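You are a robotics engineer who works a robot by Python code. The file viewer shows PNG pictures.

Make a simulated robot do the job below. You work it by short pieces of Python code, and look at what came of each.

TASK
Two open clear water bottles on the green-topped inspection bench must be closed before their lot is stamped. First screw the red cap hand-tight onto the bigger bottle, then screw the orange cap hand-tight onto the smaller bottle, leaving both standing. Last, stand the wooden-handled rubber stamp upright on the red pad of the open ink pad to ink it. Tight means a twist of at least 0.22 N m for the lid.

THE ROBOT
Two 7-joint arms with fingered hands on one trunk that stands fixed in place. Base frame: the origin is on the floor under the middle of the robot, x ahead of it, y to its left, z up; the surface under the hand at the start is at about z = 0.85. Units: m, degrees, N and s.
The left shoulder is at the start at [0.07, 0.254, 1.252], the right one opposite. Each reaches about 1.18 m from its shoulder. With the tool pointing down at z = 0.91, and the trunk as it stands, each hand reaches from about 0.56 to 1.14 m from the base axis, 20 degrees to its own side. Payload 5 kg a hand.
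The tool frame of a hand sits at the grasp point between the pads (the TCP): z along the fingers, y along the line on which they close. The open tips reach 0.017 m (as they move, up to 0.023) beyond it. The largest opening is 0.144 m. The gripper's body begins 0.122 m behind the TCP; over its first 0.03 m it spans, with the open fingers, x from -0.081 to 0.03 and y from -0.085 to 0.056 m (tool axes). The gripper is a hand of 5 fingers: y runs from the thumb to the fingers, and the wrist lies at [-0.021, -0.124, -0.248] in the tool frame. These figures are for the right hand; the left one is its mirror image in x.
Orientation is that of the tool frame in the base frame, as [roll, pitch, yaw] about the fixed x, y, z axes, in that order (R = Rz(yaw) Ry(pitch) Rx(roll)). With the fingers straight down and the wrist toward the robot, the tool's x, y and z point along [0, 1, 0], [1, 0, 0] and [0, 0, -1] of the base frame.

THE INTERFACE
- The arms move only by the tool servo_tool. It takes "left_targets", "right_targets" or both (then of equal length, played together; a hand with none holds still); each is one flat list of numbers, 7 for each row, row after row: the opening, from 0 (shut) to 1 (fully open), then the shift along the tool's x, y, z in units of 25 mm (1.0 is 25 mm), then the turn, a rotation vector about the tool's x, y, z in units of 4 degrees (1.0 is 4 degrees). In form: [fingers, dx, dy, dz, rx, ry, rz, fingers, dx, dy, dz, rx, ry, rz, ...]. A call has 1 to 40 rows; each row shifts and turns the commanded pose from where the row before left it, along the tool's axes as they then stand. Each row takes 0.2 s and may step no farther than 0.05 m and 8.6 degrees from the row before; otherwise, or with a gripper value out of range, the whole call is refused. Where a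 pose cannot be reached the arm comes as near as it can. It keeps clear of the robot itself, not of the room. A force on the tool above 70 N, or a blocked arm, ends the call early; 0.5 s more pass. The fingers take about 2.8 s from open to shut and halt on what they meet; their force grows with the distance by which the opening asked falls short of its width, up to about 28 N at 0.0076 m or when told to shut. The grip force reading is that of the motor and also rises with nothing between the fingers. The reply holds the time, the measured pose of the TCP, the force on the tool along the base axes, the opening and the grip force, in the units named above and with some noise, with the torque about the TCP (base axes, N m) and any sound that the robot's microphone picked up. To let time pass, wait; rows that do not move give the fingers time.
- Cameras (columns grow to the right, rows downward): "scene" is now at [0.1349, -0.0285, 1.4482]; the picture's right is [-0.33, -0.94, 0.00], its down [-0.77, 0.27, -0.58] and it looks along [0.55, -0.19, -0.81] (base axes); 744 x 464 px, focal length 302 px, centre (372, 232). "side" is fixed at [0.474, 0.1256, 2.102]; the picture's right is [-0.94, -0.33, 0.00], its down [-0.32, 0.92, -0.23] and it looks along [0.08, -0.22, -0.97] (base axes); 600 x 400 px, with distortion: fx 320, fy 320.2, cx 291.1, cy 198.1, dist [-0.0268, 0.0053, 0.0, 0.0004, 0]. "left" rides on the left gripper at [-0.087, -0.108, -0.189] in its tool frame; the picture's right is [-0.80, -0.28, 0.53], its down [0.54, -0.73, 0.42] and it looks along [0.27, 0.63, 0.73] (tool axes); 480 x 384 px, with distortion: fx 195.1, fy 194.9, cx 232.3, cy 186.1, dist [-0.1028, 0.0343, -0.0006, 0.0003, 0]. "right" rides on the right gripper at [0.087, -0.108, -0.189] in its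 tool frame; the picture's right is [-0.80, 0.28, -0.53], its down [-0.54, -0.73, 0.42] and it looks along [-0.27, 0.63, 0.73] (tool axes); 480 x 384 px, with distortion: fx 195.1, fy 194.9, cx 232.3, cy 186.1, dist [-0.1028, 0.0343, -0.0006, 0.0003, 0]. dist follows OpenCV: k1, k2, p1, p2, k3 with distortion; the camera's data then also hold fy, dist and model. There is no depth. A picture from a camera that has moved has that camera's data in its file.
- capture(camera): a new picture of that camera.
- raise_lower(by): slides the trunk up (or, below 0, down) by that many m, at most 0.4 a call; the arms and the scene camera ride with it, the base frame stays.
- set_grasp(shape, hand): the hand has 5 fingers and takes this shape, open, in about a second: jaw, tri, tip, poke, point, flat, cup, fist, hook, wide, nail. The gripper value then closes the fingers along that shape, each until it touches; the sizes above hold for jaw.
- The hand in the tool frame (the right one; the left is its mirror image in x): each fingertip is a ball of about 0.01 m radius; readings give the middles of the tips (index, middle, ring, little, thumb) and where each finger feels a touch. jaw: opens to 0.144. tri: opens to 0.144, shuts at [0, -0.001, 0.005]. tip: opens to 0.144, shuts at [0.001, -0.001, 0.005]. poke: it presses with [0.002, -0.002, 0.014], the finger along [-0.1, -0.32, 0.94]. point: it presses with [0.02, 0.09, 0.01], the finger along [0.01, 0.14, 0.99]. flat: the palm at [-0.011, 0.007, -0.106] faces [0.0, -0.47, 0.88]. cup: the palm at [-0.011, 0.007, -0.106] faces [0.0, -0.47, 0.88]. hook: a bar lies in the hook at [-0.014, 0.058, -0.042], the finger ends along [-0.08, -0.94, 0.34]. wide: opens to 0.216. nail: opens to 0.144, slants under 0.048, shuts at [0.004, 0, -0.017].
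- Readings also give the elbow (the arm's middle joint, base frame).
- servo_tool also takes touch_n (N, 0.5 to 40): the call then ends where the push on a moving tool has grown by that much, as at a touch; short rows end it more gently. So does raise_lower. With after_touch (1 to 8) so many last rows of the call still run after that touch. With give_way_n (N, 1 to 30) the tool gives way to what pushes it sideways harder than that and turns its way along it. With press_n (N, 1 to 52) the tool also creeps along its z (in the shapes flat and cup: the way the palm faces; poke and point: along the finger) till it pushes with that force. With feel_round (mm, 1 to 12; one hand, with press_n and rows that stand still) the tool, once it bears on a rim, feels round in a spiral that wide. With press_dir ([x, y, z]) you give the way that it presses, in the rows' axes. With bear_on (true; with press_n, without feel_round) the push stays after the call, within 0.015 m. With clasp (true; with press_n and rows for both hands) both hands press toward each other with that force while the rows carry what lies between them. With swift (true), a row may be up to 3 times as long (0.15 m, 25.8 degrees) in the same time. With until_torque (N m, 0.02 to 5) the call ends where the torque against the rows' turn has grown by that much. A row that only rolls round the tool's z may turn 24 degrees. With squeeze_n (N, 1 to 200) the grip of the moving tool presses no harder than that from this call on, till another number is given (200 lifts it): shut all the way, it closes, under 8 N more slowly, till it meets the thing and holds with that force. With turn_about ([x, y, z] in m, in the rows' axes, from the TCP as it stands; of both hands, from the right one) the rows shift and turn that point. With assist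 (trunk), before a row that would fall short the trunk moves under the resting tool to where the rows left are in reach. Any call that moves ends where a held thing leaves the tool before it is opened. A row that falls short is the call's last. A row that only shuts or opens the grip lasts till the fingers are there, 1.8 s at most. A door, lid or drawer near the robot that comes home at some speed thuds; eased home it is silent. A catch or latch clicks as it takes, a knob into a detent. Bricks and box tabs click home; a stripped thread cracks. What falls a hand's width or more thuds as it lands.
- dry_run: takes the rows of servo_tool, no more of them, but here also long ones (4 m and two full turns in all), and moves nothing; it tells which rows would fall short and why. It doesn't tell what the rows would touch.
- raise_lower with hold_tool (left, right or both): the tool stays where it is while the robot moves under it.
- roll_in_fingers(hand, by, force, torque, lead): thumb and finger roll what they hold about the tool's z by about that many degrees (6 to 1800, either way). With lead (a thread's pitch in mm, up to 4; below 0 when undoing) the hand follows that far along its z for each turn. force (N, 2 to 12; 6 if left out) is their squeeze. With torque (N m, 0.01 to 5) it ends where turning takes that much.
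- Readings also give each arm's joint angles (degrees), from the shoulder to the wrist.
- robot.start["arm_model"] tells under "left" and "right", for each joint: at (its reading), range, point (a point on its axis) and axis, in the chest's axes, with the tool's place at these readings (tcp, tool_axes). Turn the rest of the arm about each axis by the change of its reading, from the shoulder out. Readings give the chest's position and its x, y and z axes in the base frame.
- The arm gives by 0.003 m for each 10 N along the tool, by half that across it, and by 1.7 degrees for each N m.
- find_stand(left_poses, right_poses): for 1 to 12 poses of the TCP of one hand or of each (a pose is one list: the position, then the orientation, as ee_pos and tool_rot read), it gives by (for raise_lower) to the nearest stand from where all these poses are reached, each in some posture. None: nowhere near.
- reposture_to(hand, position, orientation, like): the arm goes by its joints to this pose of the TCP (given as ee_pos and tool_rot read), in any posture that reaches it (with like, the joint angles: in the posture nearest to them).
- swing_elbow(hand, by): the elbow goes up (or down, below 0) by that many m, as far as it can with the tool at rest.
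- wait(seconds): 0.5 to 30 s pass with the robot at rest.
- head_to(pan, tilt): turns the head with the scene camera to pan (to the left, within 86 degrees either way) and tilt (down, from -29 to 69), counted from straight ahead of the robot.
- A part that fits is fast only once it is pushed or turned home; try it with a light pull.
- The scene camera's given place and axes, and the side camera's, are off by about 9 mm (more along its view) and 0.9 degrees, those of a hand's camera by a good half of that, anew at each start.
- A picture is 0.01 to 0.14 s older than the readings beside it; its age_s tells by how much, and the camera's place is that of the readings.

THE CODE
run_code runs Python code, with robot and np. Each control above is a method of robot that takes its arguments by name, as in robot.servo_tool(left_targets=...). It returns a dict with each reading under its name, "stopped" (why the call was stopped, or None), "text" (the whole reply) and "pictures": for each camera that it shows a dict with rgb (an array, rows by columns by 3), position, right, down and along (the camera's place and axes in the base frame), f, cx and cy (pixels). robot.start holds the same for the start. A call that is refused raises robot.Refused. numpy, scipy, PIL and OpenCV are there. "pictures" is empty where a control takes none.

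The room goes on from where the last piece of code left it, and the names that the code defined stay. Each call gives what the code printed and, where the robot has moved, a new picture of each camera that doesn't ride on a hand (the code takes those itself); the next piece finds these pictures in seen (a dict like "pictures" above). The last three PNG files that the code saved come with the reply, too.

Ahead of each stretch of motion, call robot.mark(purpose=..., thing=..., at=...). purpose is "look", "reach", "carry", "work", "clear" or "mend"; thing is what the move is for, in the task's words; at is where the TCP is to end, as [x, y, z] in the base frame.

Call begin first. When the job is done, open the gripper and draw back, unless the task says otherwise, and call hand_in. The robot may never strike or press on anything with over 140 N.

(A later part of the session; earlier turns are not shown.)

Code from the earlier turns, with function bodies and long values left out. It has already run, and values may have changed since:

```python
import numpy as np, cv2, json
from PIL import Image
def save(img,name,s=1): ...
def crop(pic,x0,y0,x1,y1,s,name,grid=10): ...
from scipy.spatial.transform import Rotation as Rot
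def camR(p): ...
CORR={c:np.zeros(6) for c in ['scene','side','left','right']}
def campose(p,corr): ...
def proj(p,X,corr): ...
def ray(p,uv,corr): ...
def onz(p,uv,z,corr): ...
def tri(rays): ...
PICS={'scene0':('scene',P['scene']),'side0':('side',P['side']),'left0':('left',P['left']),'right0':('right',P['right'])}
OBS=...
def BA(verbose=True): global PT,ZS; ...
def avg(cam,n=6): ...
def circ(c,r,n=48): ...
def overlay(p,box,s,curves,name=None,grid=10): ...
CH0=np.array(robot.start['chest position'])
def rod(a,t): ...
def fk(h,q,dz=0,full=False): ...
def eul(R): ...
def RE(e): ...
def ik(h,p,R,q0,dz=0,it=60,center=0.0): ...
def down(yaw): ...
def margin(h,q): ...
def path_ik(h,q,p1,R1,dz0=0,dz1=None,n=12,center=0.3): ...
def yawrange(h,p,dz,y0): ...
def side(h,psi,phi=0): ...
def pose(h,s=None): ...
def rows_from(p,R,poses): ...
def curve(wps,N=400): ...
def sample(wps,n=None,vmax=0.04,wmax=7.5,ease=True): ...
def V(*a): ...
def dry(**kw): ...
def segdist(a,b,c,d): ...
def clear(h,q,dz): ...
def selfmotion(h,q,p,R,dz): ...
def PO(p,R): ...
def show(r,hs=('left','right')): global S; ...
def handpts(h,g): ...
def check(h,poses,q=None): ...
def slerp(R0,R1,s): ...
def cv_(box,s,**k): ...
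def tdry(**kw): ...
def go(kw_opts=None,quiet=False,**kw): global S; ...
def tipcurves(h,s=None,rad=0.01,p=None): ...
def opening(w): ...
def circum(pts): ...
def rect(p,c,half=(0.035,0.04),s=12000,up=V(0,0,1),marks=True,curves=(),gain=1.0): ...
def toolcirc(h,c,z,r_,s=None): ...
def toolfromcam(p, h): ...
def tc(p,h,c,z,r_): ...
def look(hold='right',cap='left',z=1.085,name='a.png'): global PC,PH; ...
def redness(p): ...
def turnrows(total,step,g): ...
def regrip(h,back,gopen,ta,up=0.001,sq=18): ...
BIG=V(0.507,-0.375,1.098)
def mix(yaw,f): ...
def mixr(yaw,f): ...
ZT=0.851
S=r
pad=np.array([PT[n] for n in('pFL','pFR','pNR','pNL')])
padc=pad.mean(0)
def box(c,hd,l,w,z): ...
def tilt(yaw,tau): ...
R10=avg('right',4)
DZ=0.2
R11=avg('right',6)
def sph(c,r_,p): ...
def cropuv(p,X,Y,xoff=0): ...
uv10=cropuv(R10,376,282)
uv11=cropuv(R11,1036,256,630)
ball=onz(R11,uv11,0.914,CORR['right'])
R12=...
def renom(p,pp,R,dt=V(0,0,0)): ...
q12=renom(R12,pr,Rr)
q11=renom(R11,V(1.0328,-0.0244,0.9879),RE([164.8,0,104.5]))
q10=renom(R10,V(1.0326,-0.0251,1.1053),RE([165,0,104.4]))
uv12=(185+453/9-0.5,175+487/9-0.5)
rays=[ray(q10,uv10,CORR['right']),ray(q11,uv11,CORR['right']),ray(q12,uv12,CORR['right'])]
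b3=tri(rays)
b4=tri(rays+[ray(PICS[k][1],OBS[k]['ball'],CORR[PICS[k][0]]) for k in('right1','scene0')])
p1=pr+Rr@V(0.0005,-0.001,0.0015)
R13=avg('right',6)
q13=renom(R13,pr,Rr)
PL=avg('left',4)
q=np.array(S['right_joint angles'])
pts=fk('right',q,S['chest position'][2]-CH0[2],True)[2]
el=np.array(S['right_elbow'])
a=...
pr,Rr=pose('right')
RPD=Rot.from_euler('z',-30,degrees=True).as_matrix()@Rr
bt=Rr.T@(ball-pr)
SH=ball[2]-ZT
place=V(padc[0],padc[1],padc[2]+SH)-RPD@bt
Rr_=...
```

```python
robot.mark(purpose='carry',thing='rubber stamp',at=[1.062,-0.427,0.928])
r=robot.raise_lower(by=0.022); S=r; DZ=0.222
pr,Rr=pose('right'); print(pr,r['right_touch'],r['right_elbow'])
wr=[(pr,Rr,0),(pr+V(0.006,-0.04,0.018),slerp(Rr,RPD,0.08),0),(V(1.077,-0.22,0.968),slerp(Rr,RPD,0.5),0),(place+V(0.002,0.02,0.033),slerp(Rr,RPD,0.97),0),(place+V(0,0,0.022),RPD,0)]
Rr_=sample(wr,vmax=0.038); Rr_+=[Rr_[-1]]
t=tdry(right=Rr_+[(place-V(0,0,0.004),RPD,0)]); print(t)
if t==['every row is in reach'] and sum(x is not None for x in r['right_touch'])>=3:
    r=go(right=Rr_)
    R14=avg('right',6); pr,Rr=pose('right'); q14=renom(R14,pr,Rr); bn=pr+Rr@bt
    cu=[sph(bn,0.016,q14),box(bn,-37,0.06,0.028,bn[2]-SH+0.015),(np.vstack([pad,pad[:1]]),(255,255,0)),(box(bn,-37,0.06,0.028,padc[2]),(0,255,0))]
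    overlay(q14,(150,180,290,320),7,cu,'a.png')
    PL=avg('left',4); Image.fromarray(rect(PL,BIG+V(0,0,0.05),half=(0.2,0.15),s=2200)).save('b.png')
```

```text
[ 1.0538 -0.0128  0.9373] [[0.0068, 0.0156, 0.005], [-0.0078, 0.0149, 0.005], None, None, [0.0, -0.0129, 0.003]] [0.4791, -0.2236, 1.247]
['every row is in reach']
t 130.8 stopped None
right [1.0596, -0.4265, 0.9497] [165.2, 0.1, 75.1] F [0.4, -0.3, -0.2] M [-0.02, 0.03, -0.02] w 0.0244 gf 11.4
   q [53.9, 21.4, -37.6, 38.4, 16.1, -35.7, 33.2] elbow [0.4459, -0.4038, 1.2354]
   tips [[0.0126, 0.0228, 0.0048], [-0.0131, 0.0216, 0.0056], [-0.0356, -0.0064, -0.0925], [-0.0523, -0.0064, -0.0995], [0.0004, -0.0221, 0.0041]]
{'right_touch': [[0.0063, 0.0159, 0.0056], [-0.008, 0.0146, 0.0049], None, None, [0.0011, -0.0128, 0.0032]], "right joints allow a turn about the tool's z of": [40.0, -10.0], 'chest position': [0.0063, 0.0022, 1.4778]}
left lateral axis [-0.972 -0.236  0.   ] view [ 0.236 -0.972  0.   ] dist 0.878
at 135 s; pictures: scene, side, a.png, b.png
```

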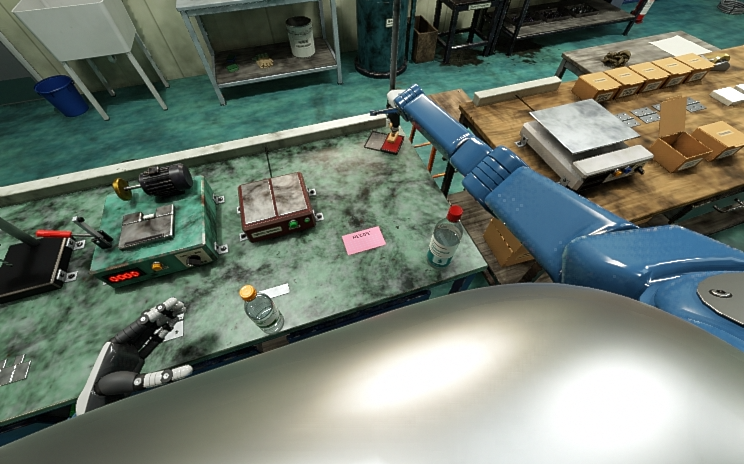

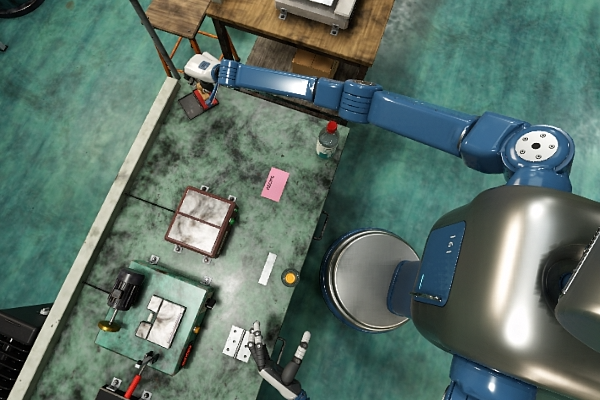

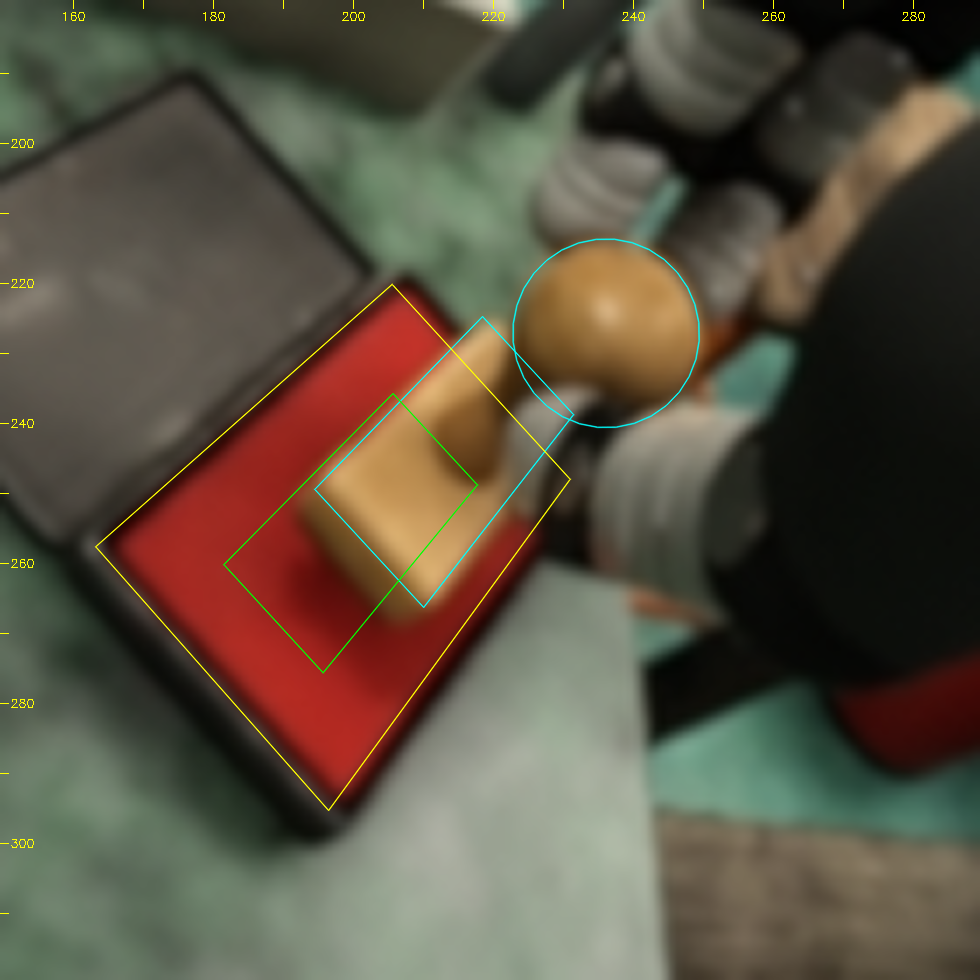

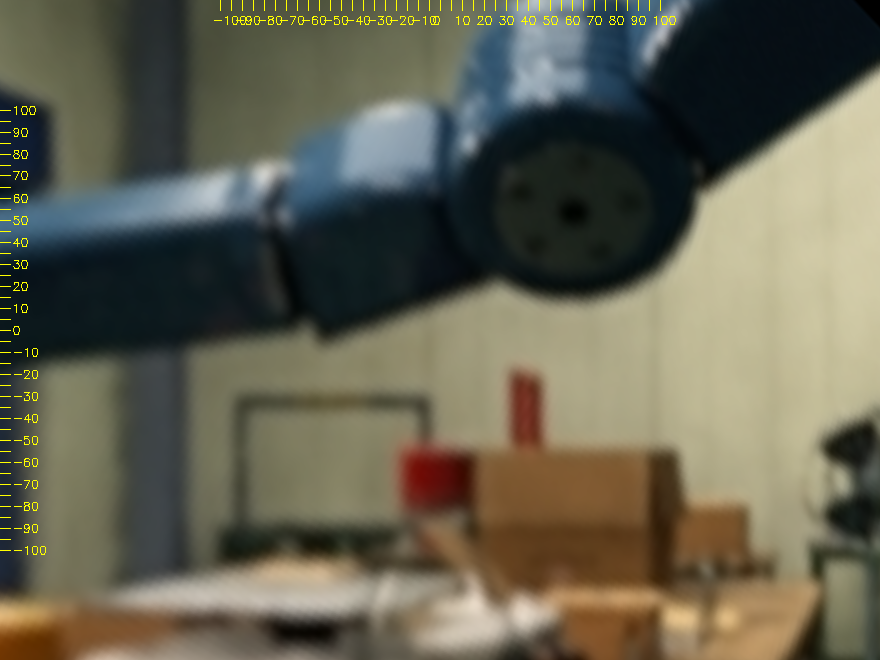

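```python
pr,Rr=pose('right'); d=V(0.002,-0.003,0)
zs=[0.004,0.009,0.013,0.017,0.020,0.023,0.026,0.029,0.032]
Rr_=[(pr+d*min(1,(i+1)/3)-V(0,0,z),Rr,0) for i,z in enumerate(zs)]
print(tdry(right=Rr_))
r=go(dict(touch_n=3),right=Rr_)
R15=avg('right',6); pr,Rr=pose('right'); q15=renom(R15,pr,Rr); bn=pr+Rr@bt; print('stamp bottom z',bn[2]-SH)
overlay(q15,(150,180,290,320),7,[box(bn,-37,0.06,0.028,bn[2]-SH+0.015)],'a.png')
```

```text
['every row is in reach']
t 139.6 stopped stopped in row 7 (right hand): the force on the tool changed by as much as was asked; the commanded pose now lies on the row's line, as far along as the tool got
right [1.0625, -0.4298, 0.9299] [165.2, 0.1, 75.1] F [0.5, 0.2, 0.7] M [0.02, 0.0, -0.04] w 0.0248 gf 10.6
   q [55.2, 19.3, -37.6, 31.8, 16.2, -31.4, 32.0] elbow [0.4539, -0.388, 1.2434]
   tips [[0.0126, 0.0228, 0.0048], [-0.0131, 0.0216, 0.0056], [-0.0356, -0.0064, -0.0925], [-0.0523, -0.0064, -0.0995], [0.0011, -0.0218, 0.0037]]
{'right_touch': [[0.0068, 0.0164, 0.0054], [-0.0082, 0.0155, 0.0053], None, None, [0.0003, -0.0125, 0.0031]], "right joints allow a turn about the tool's z of": [30.0, -10.0], 'chest position': [0.0063, 0.0021, 1.4778], 'stopped in row 7 (right hand)': "the force on the tool changed by as much as was asked; the commanded pose now lies on the row's line, as far along as the tool got"}
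stamp bottom z 0.8651952428145356
at 142 s; pictures: scene, side, a.png
```

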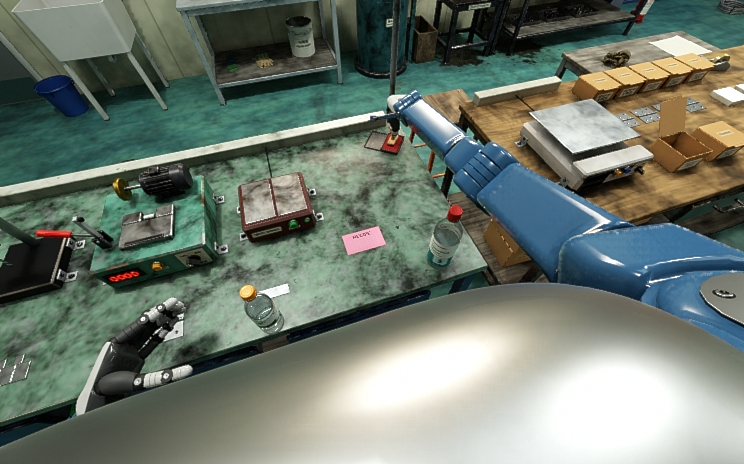

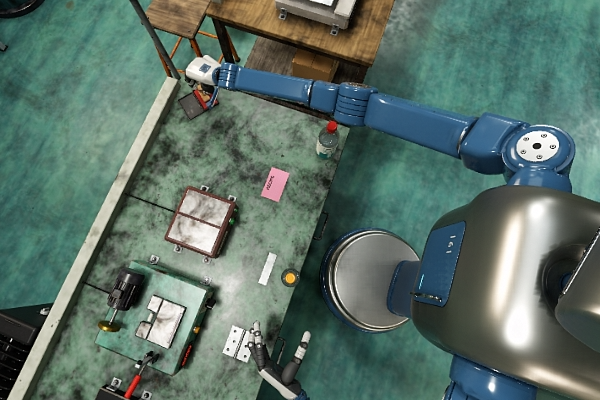

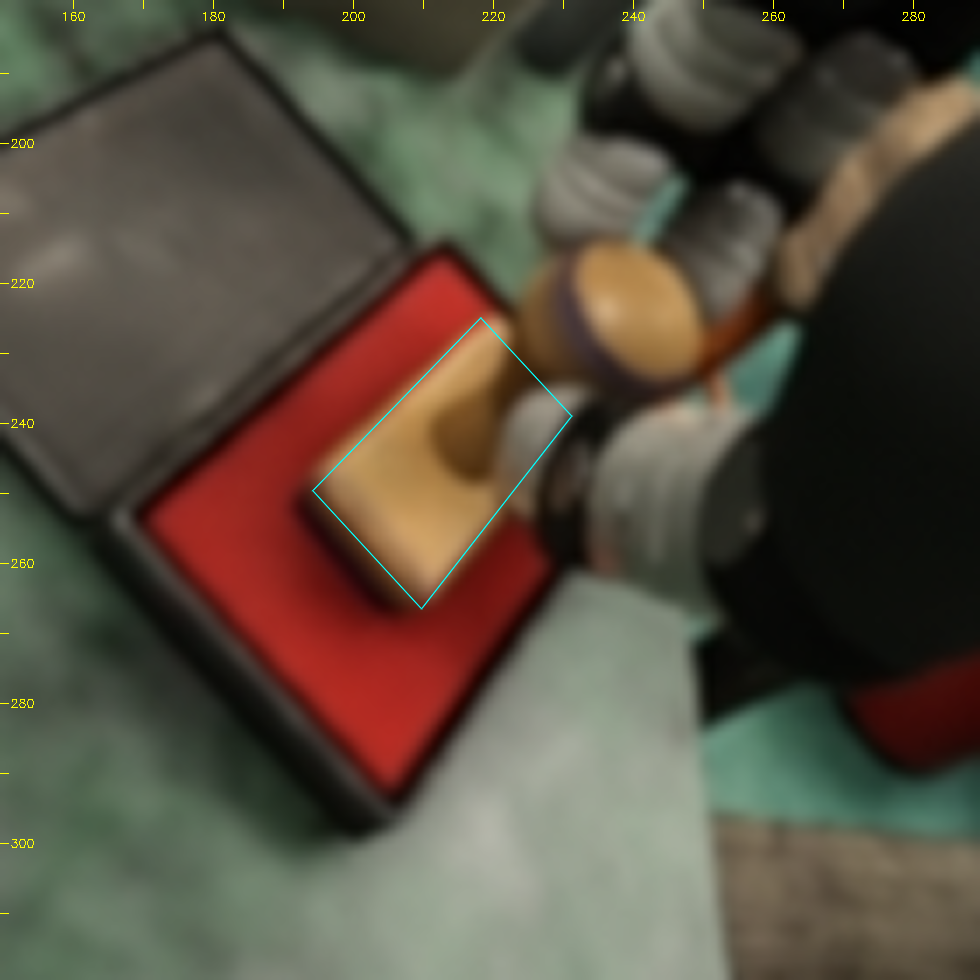

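```python
robot.mark(purpose='clear',thing='rubber stamp',at=[1.062,-0.43,1.08])
pr,Rr=pose('right')
r=go(right=[(pr,Rr,g) for g in (0.22,0.30,0.38,0.46,0.52)])
if r['right_gripper_width']>0.06 and not r.get('right_touch'):
    r=robot.raise_lower(by=0.15); show(r)
F1=avg('right',4); F2=avg('scene',4); F3=avg('side',4); F4=avg('left',4)
u,v=proj(F1,padc+V(0,0,0.03),CORR['right'])[0].round().astype(int)
a=crop(F1,u-45,v-45,u+45,v+45,7,None); b=crop(F3,165,65,235,135,9,None)
Image.fromarray(np.hstack([a,b])).save('a.png')
crop(F2,230,120,490,350,4.5,'b.png')
a=rect(F4,V(0.47,0.144,1.0),half=(0.05,0.09),s=4500); b=rect(F4,V(0.507,-0.375,1.03),half=(0.05,0.09),s=4500)
Image.fromarray(np.hstack([a,b])).save('c.png')
```

```text
t 147.0 stopped None
right [1.0622, -0.4306, 0.9286] [165.2, 0.2, 75.0] F [-0.5, -0.2, 0.3] M [0.0, -0.02, -0.02] w 0.0734 gf 0.1
   q [55.1, 19.5, -37.5, 31.9, 16.3, -31.5, 31.9] elbow [0.4538, -0.3893, 1.2417]
   tips [[0.0122, 0.0475, 0.0044], [-0.0128, 0.0483, 0.006], [-0.035, -0.0105, -0.0796], [-0.052, -0.0118, -0.0877], [-0.0002, -0.0496, 0.0036]]
{'left_mean force': [0.18, 0.02, 0.18], 'right_mean force': [-0.01, -0.01, -0.07], "right joints allow a turn about the tool's z of": [30.0, -10.0], 'chest position': [0.0062, 0.0022, 1.4778]}
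t 149.7 stopped None
left [0.439, 0.3095, 1.1637] [-45.7, 89.8, -125.4] F [0.2, -0.7, 0.8] M [0.03, 0.04, -0.03] w 0.1366 gf 0.1
   q [-37.4, 33.3, 11.2, 107.4, 142.8, -44.8, -24.5] elbow [-0.1388, 0.5154, 1.296]
   tips [[-0.0085, 0.0814, 0.0048], [0.0167, 0.0805, 0.0063], [0.0388, 0.0829, -0.0002], [0.0606, 0.0801, -0.0262], [0.0004, -0.0821, 0.0028]]
right [1.0628, -0.4301, 1.0783] [165.2, 0.2, 75.0] F [-0.7, -0.1, -0.2] M [-0.01, 0.02, 0.0] w 0.0734 gf 0.0
   q [54.9, 19.7, -37.7, 32.7, 16.3, -31.9, 32.2] elbow [0.4513, -0.3925, 1.3872]
   tips [[0.0122, 0.0475, 0.0044], [-0.0128, 0.0483, 0.006], [-0.035, -0.0105, -0.0796], [-0.052, -0.0118, -0.0877], [-0.0002, -0.0496, 0.0036]]
{'chest position': [0.0068, 0.0014, 1.6249]}
left lateral axis [-0.893 -0.451  0.   ] view [ 0.451 -0.893  0.   ] dist 0.448
left lateral axis [-0.972 -0.234  0.   ] view [ 0.234 -0.972  0.   ] dist 0.903
at 156 s; pictures: scene, side, a.png, b.png, c.png
```

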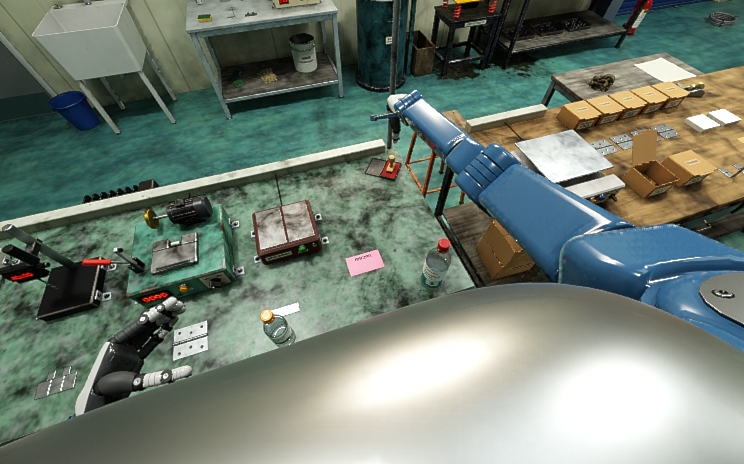

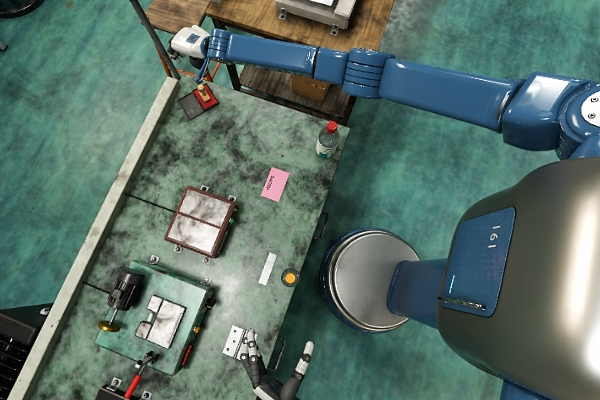

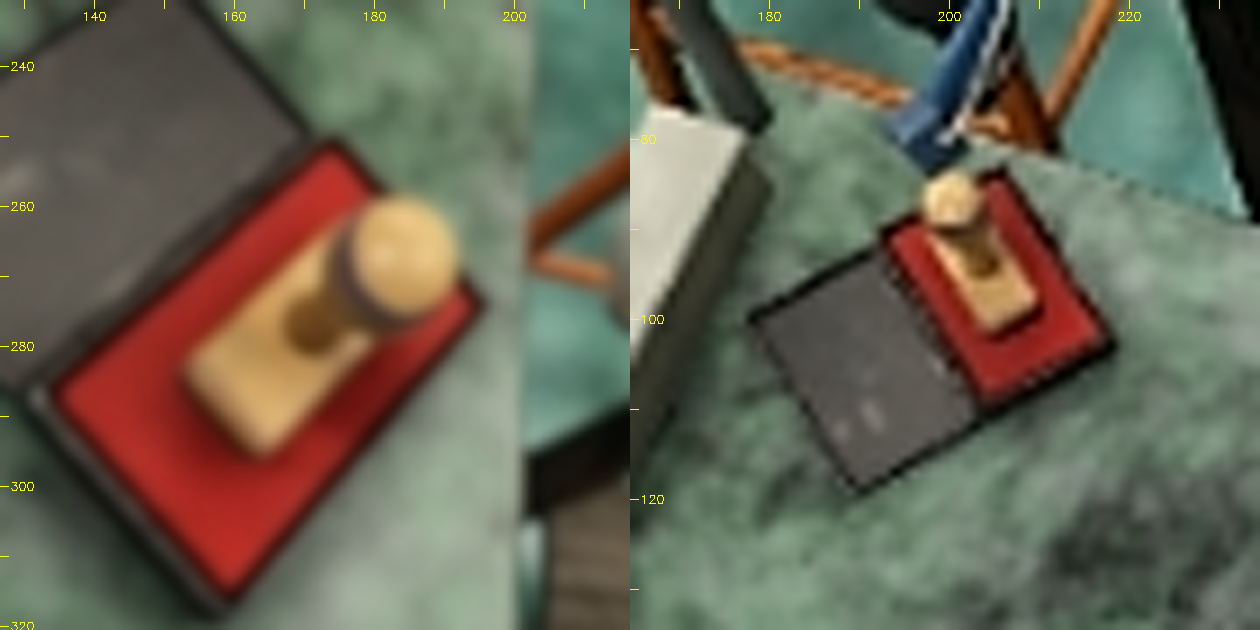

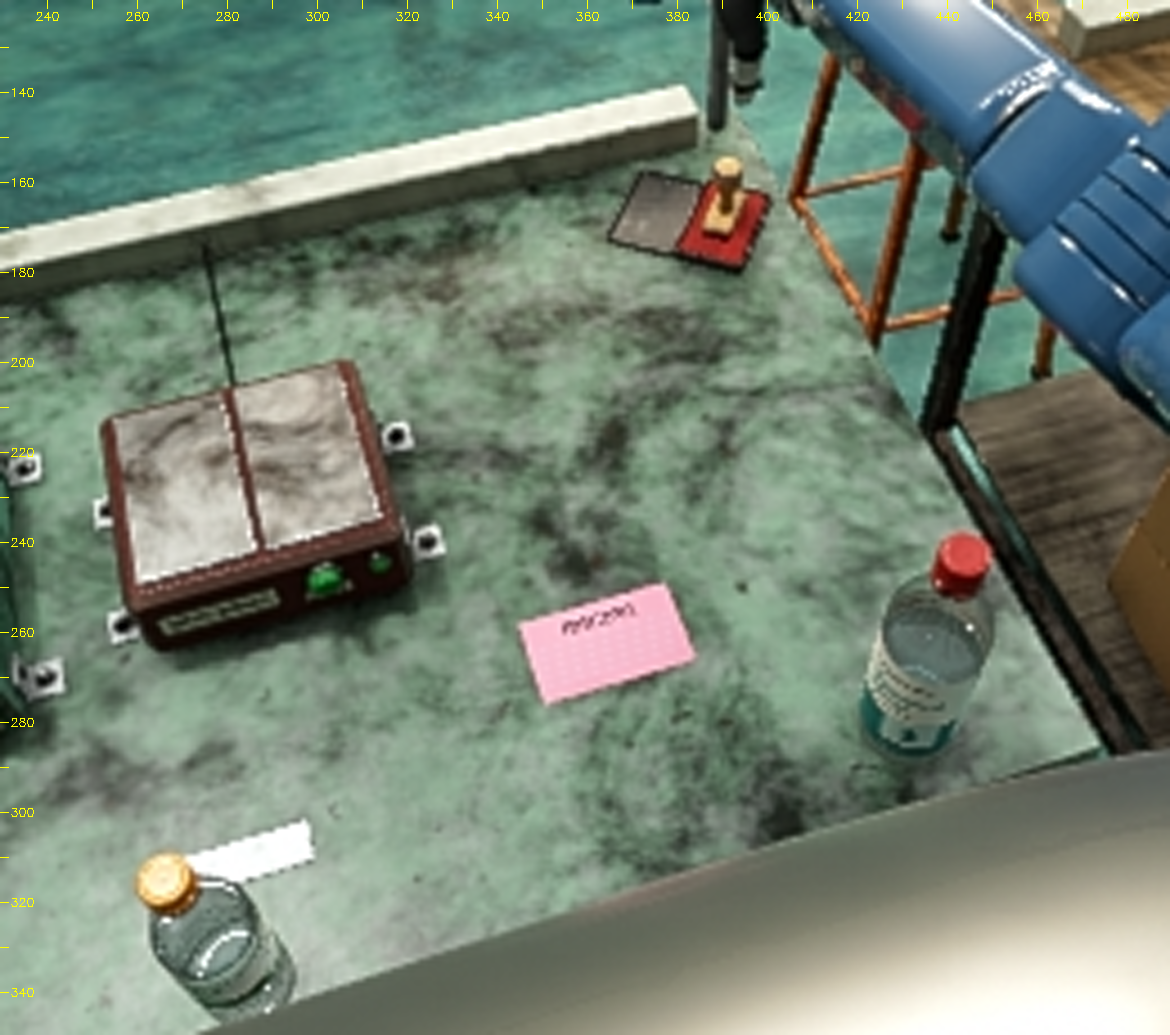

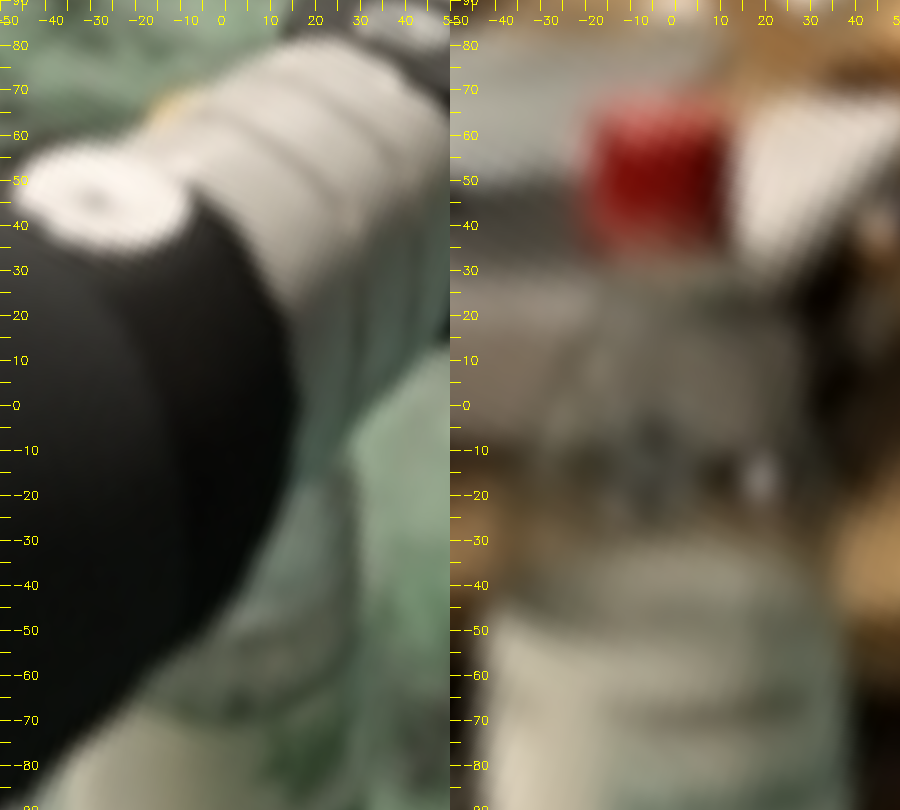

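Request:
hand_in()

```text
Handed in.
```

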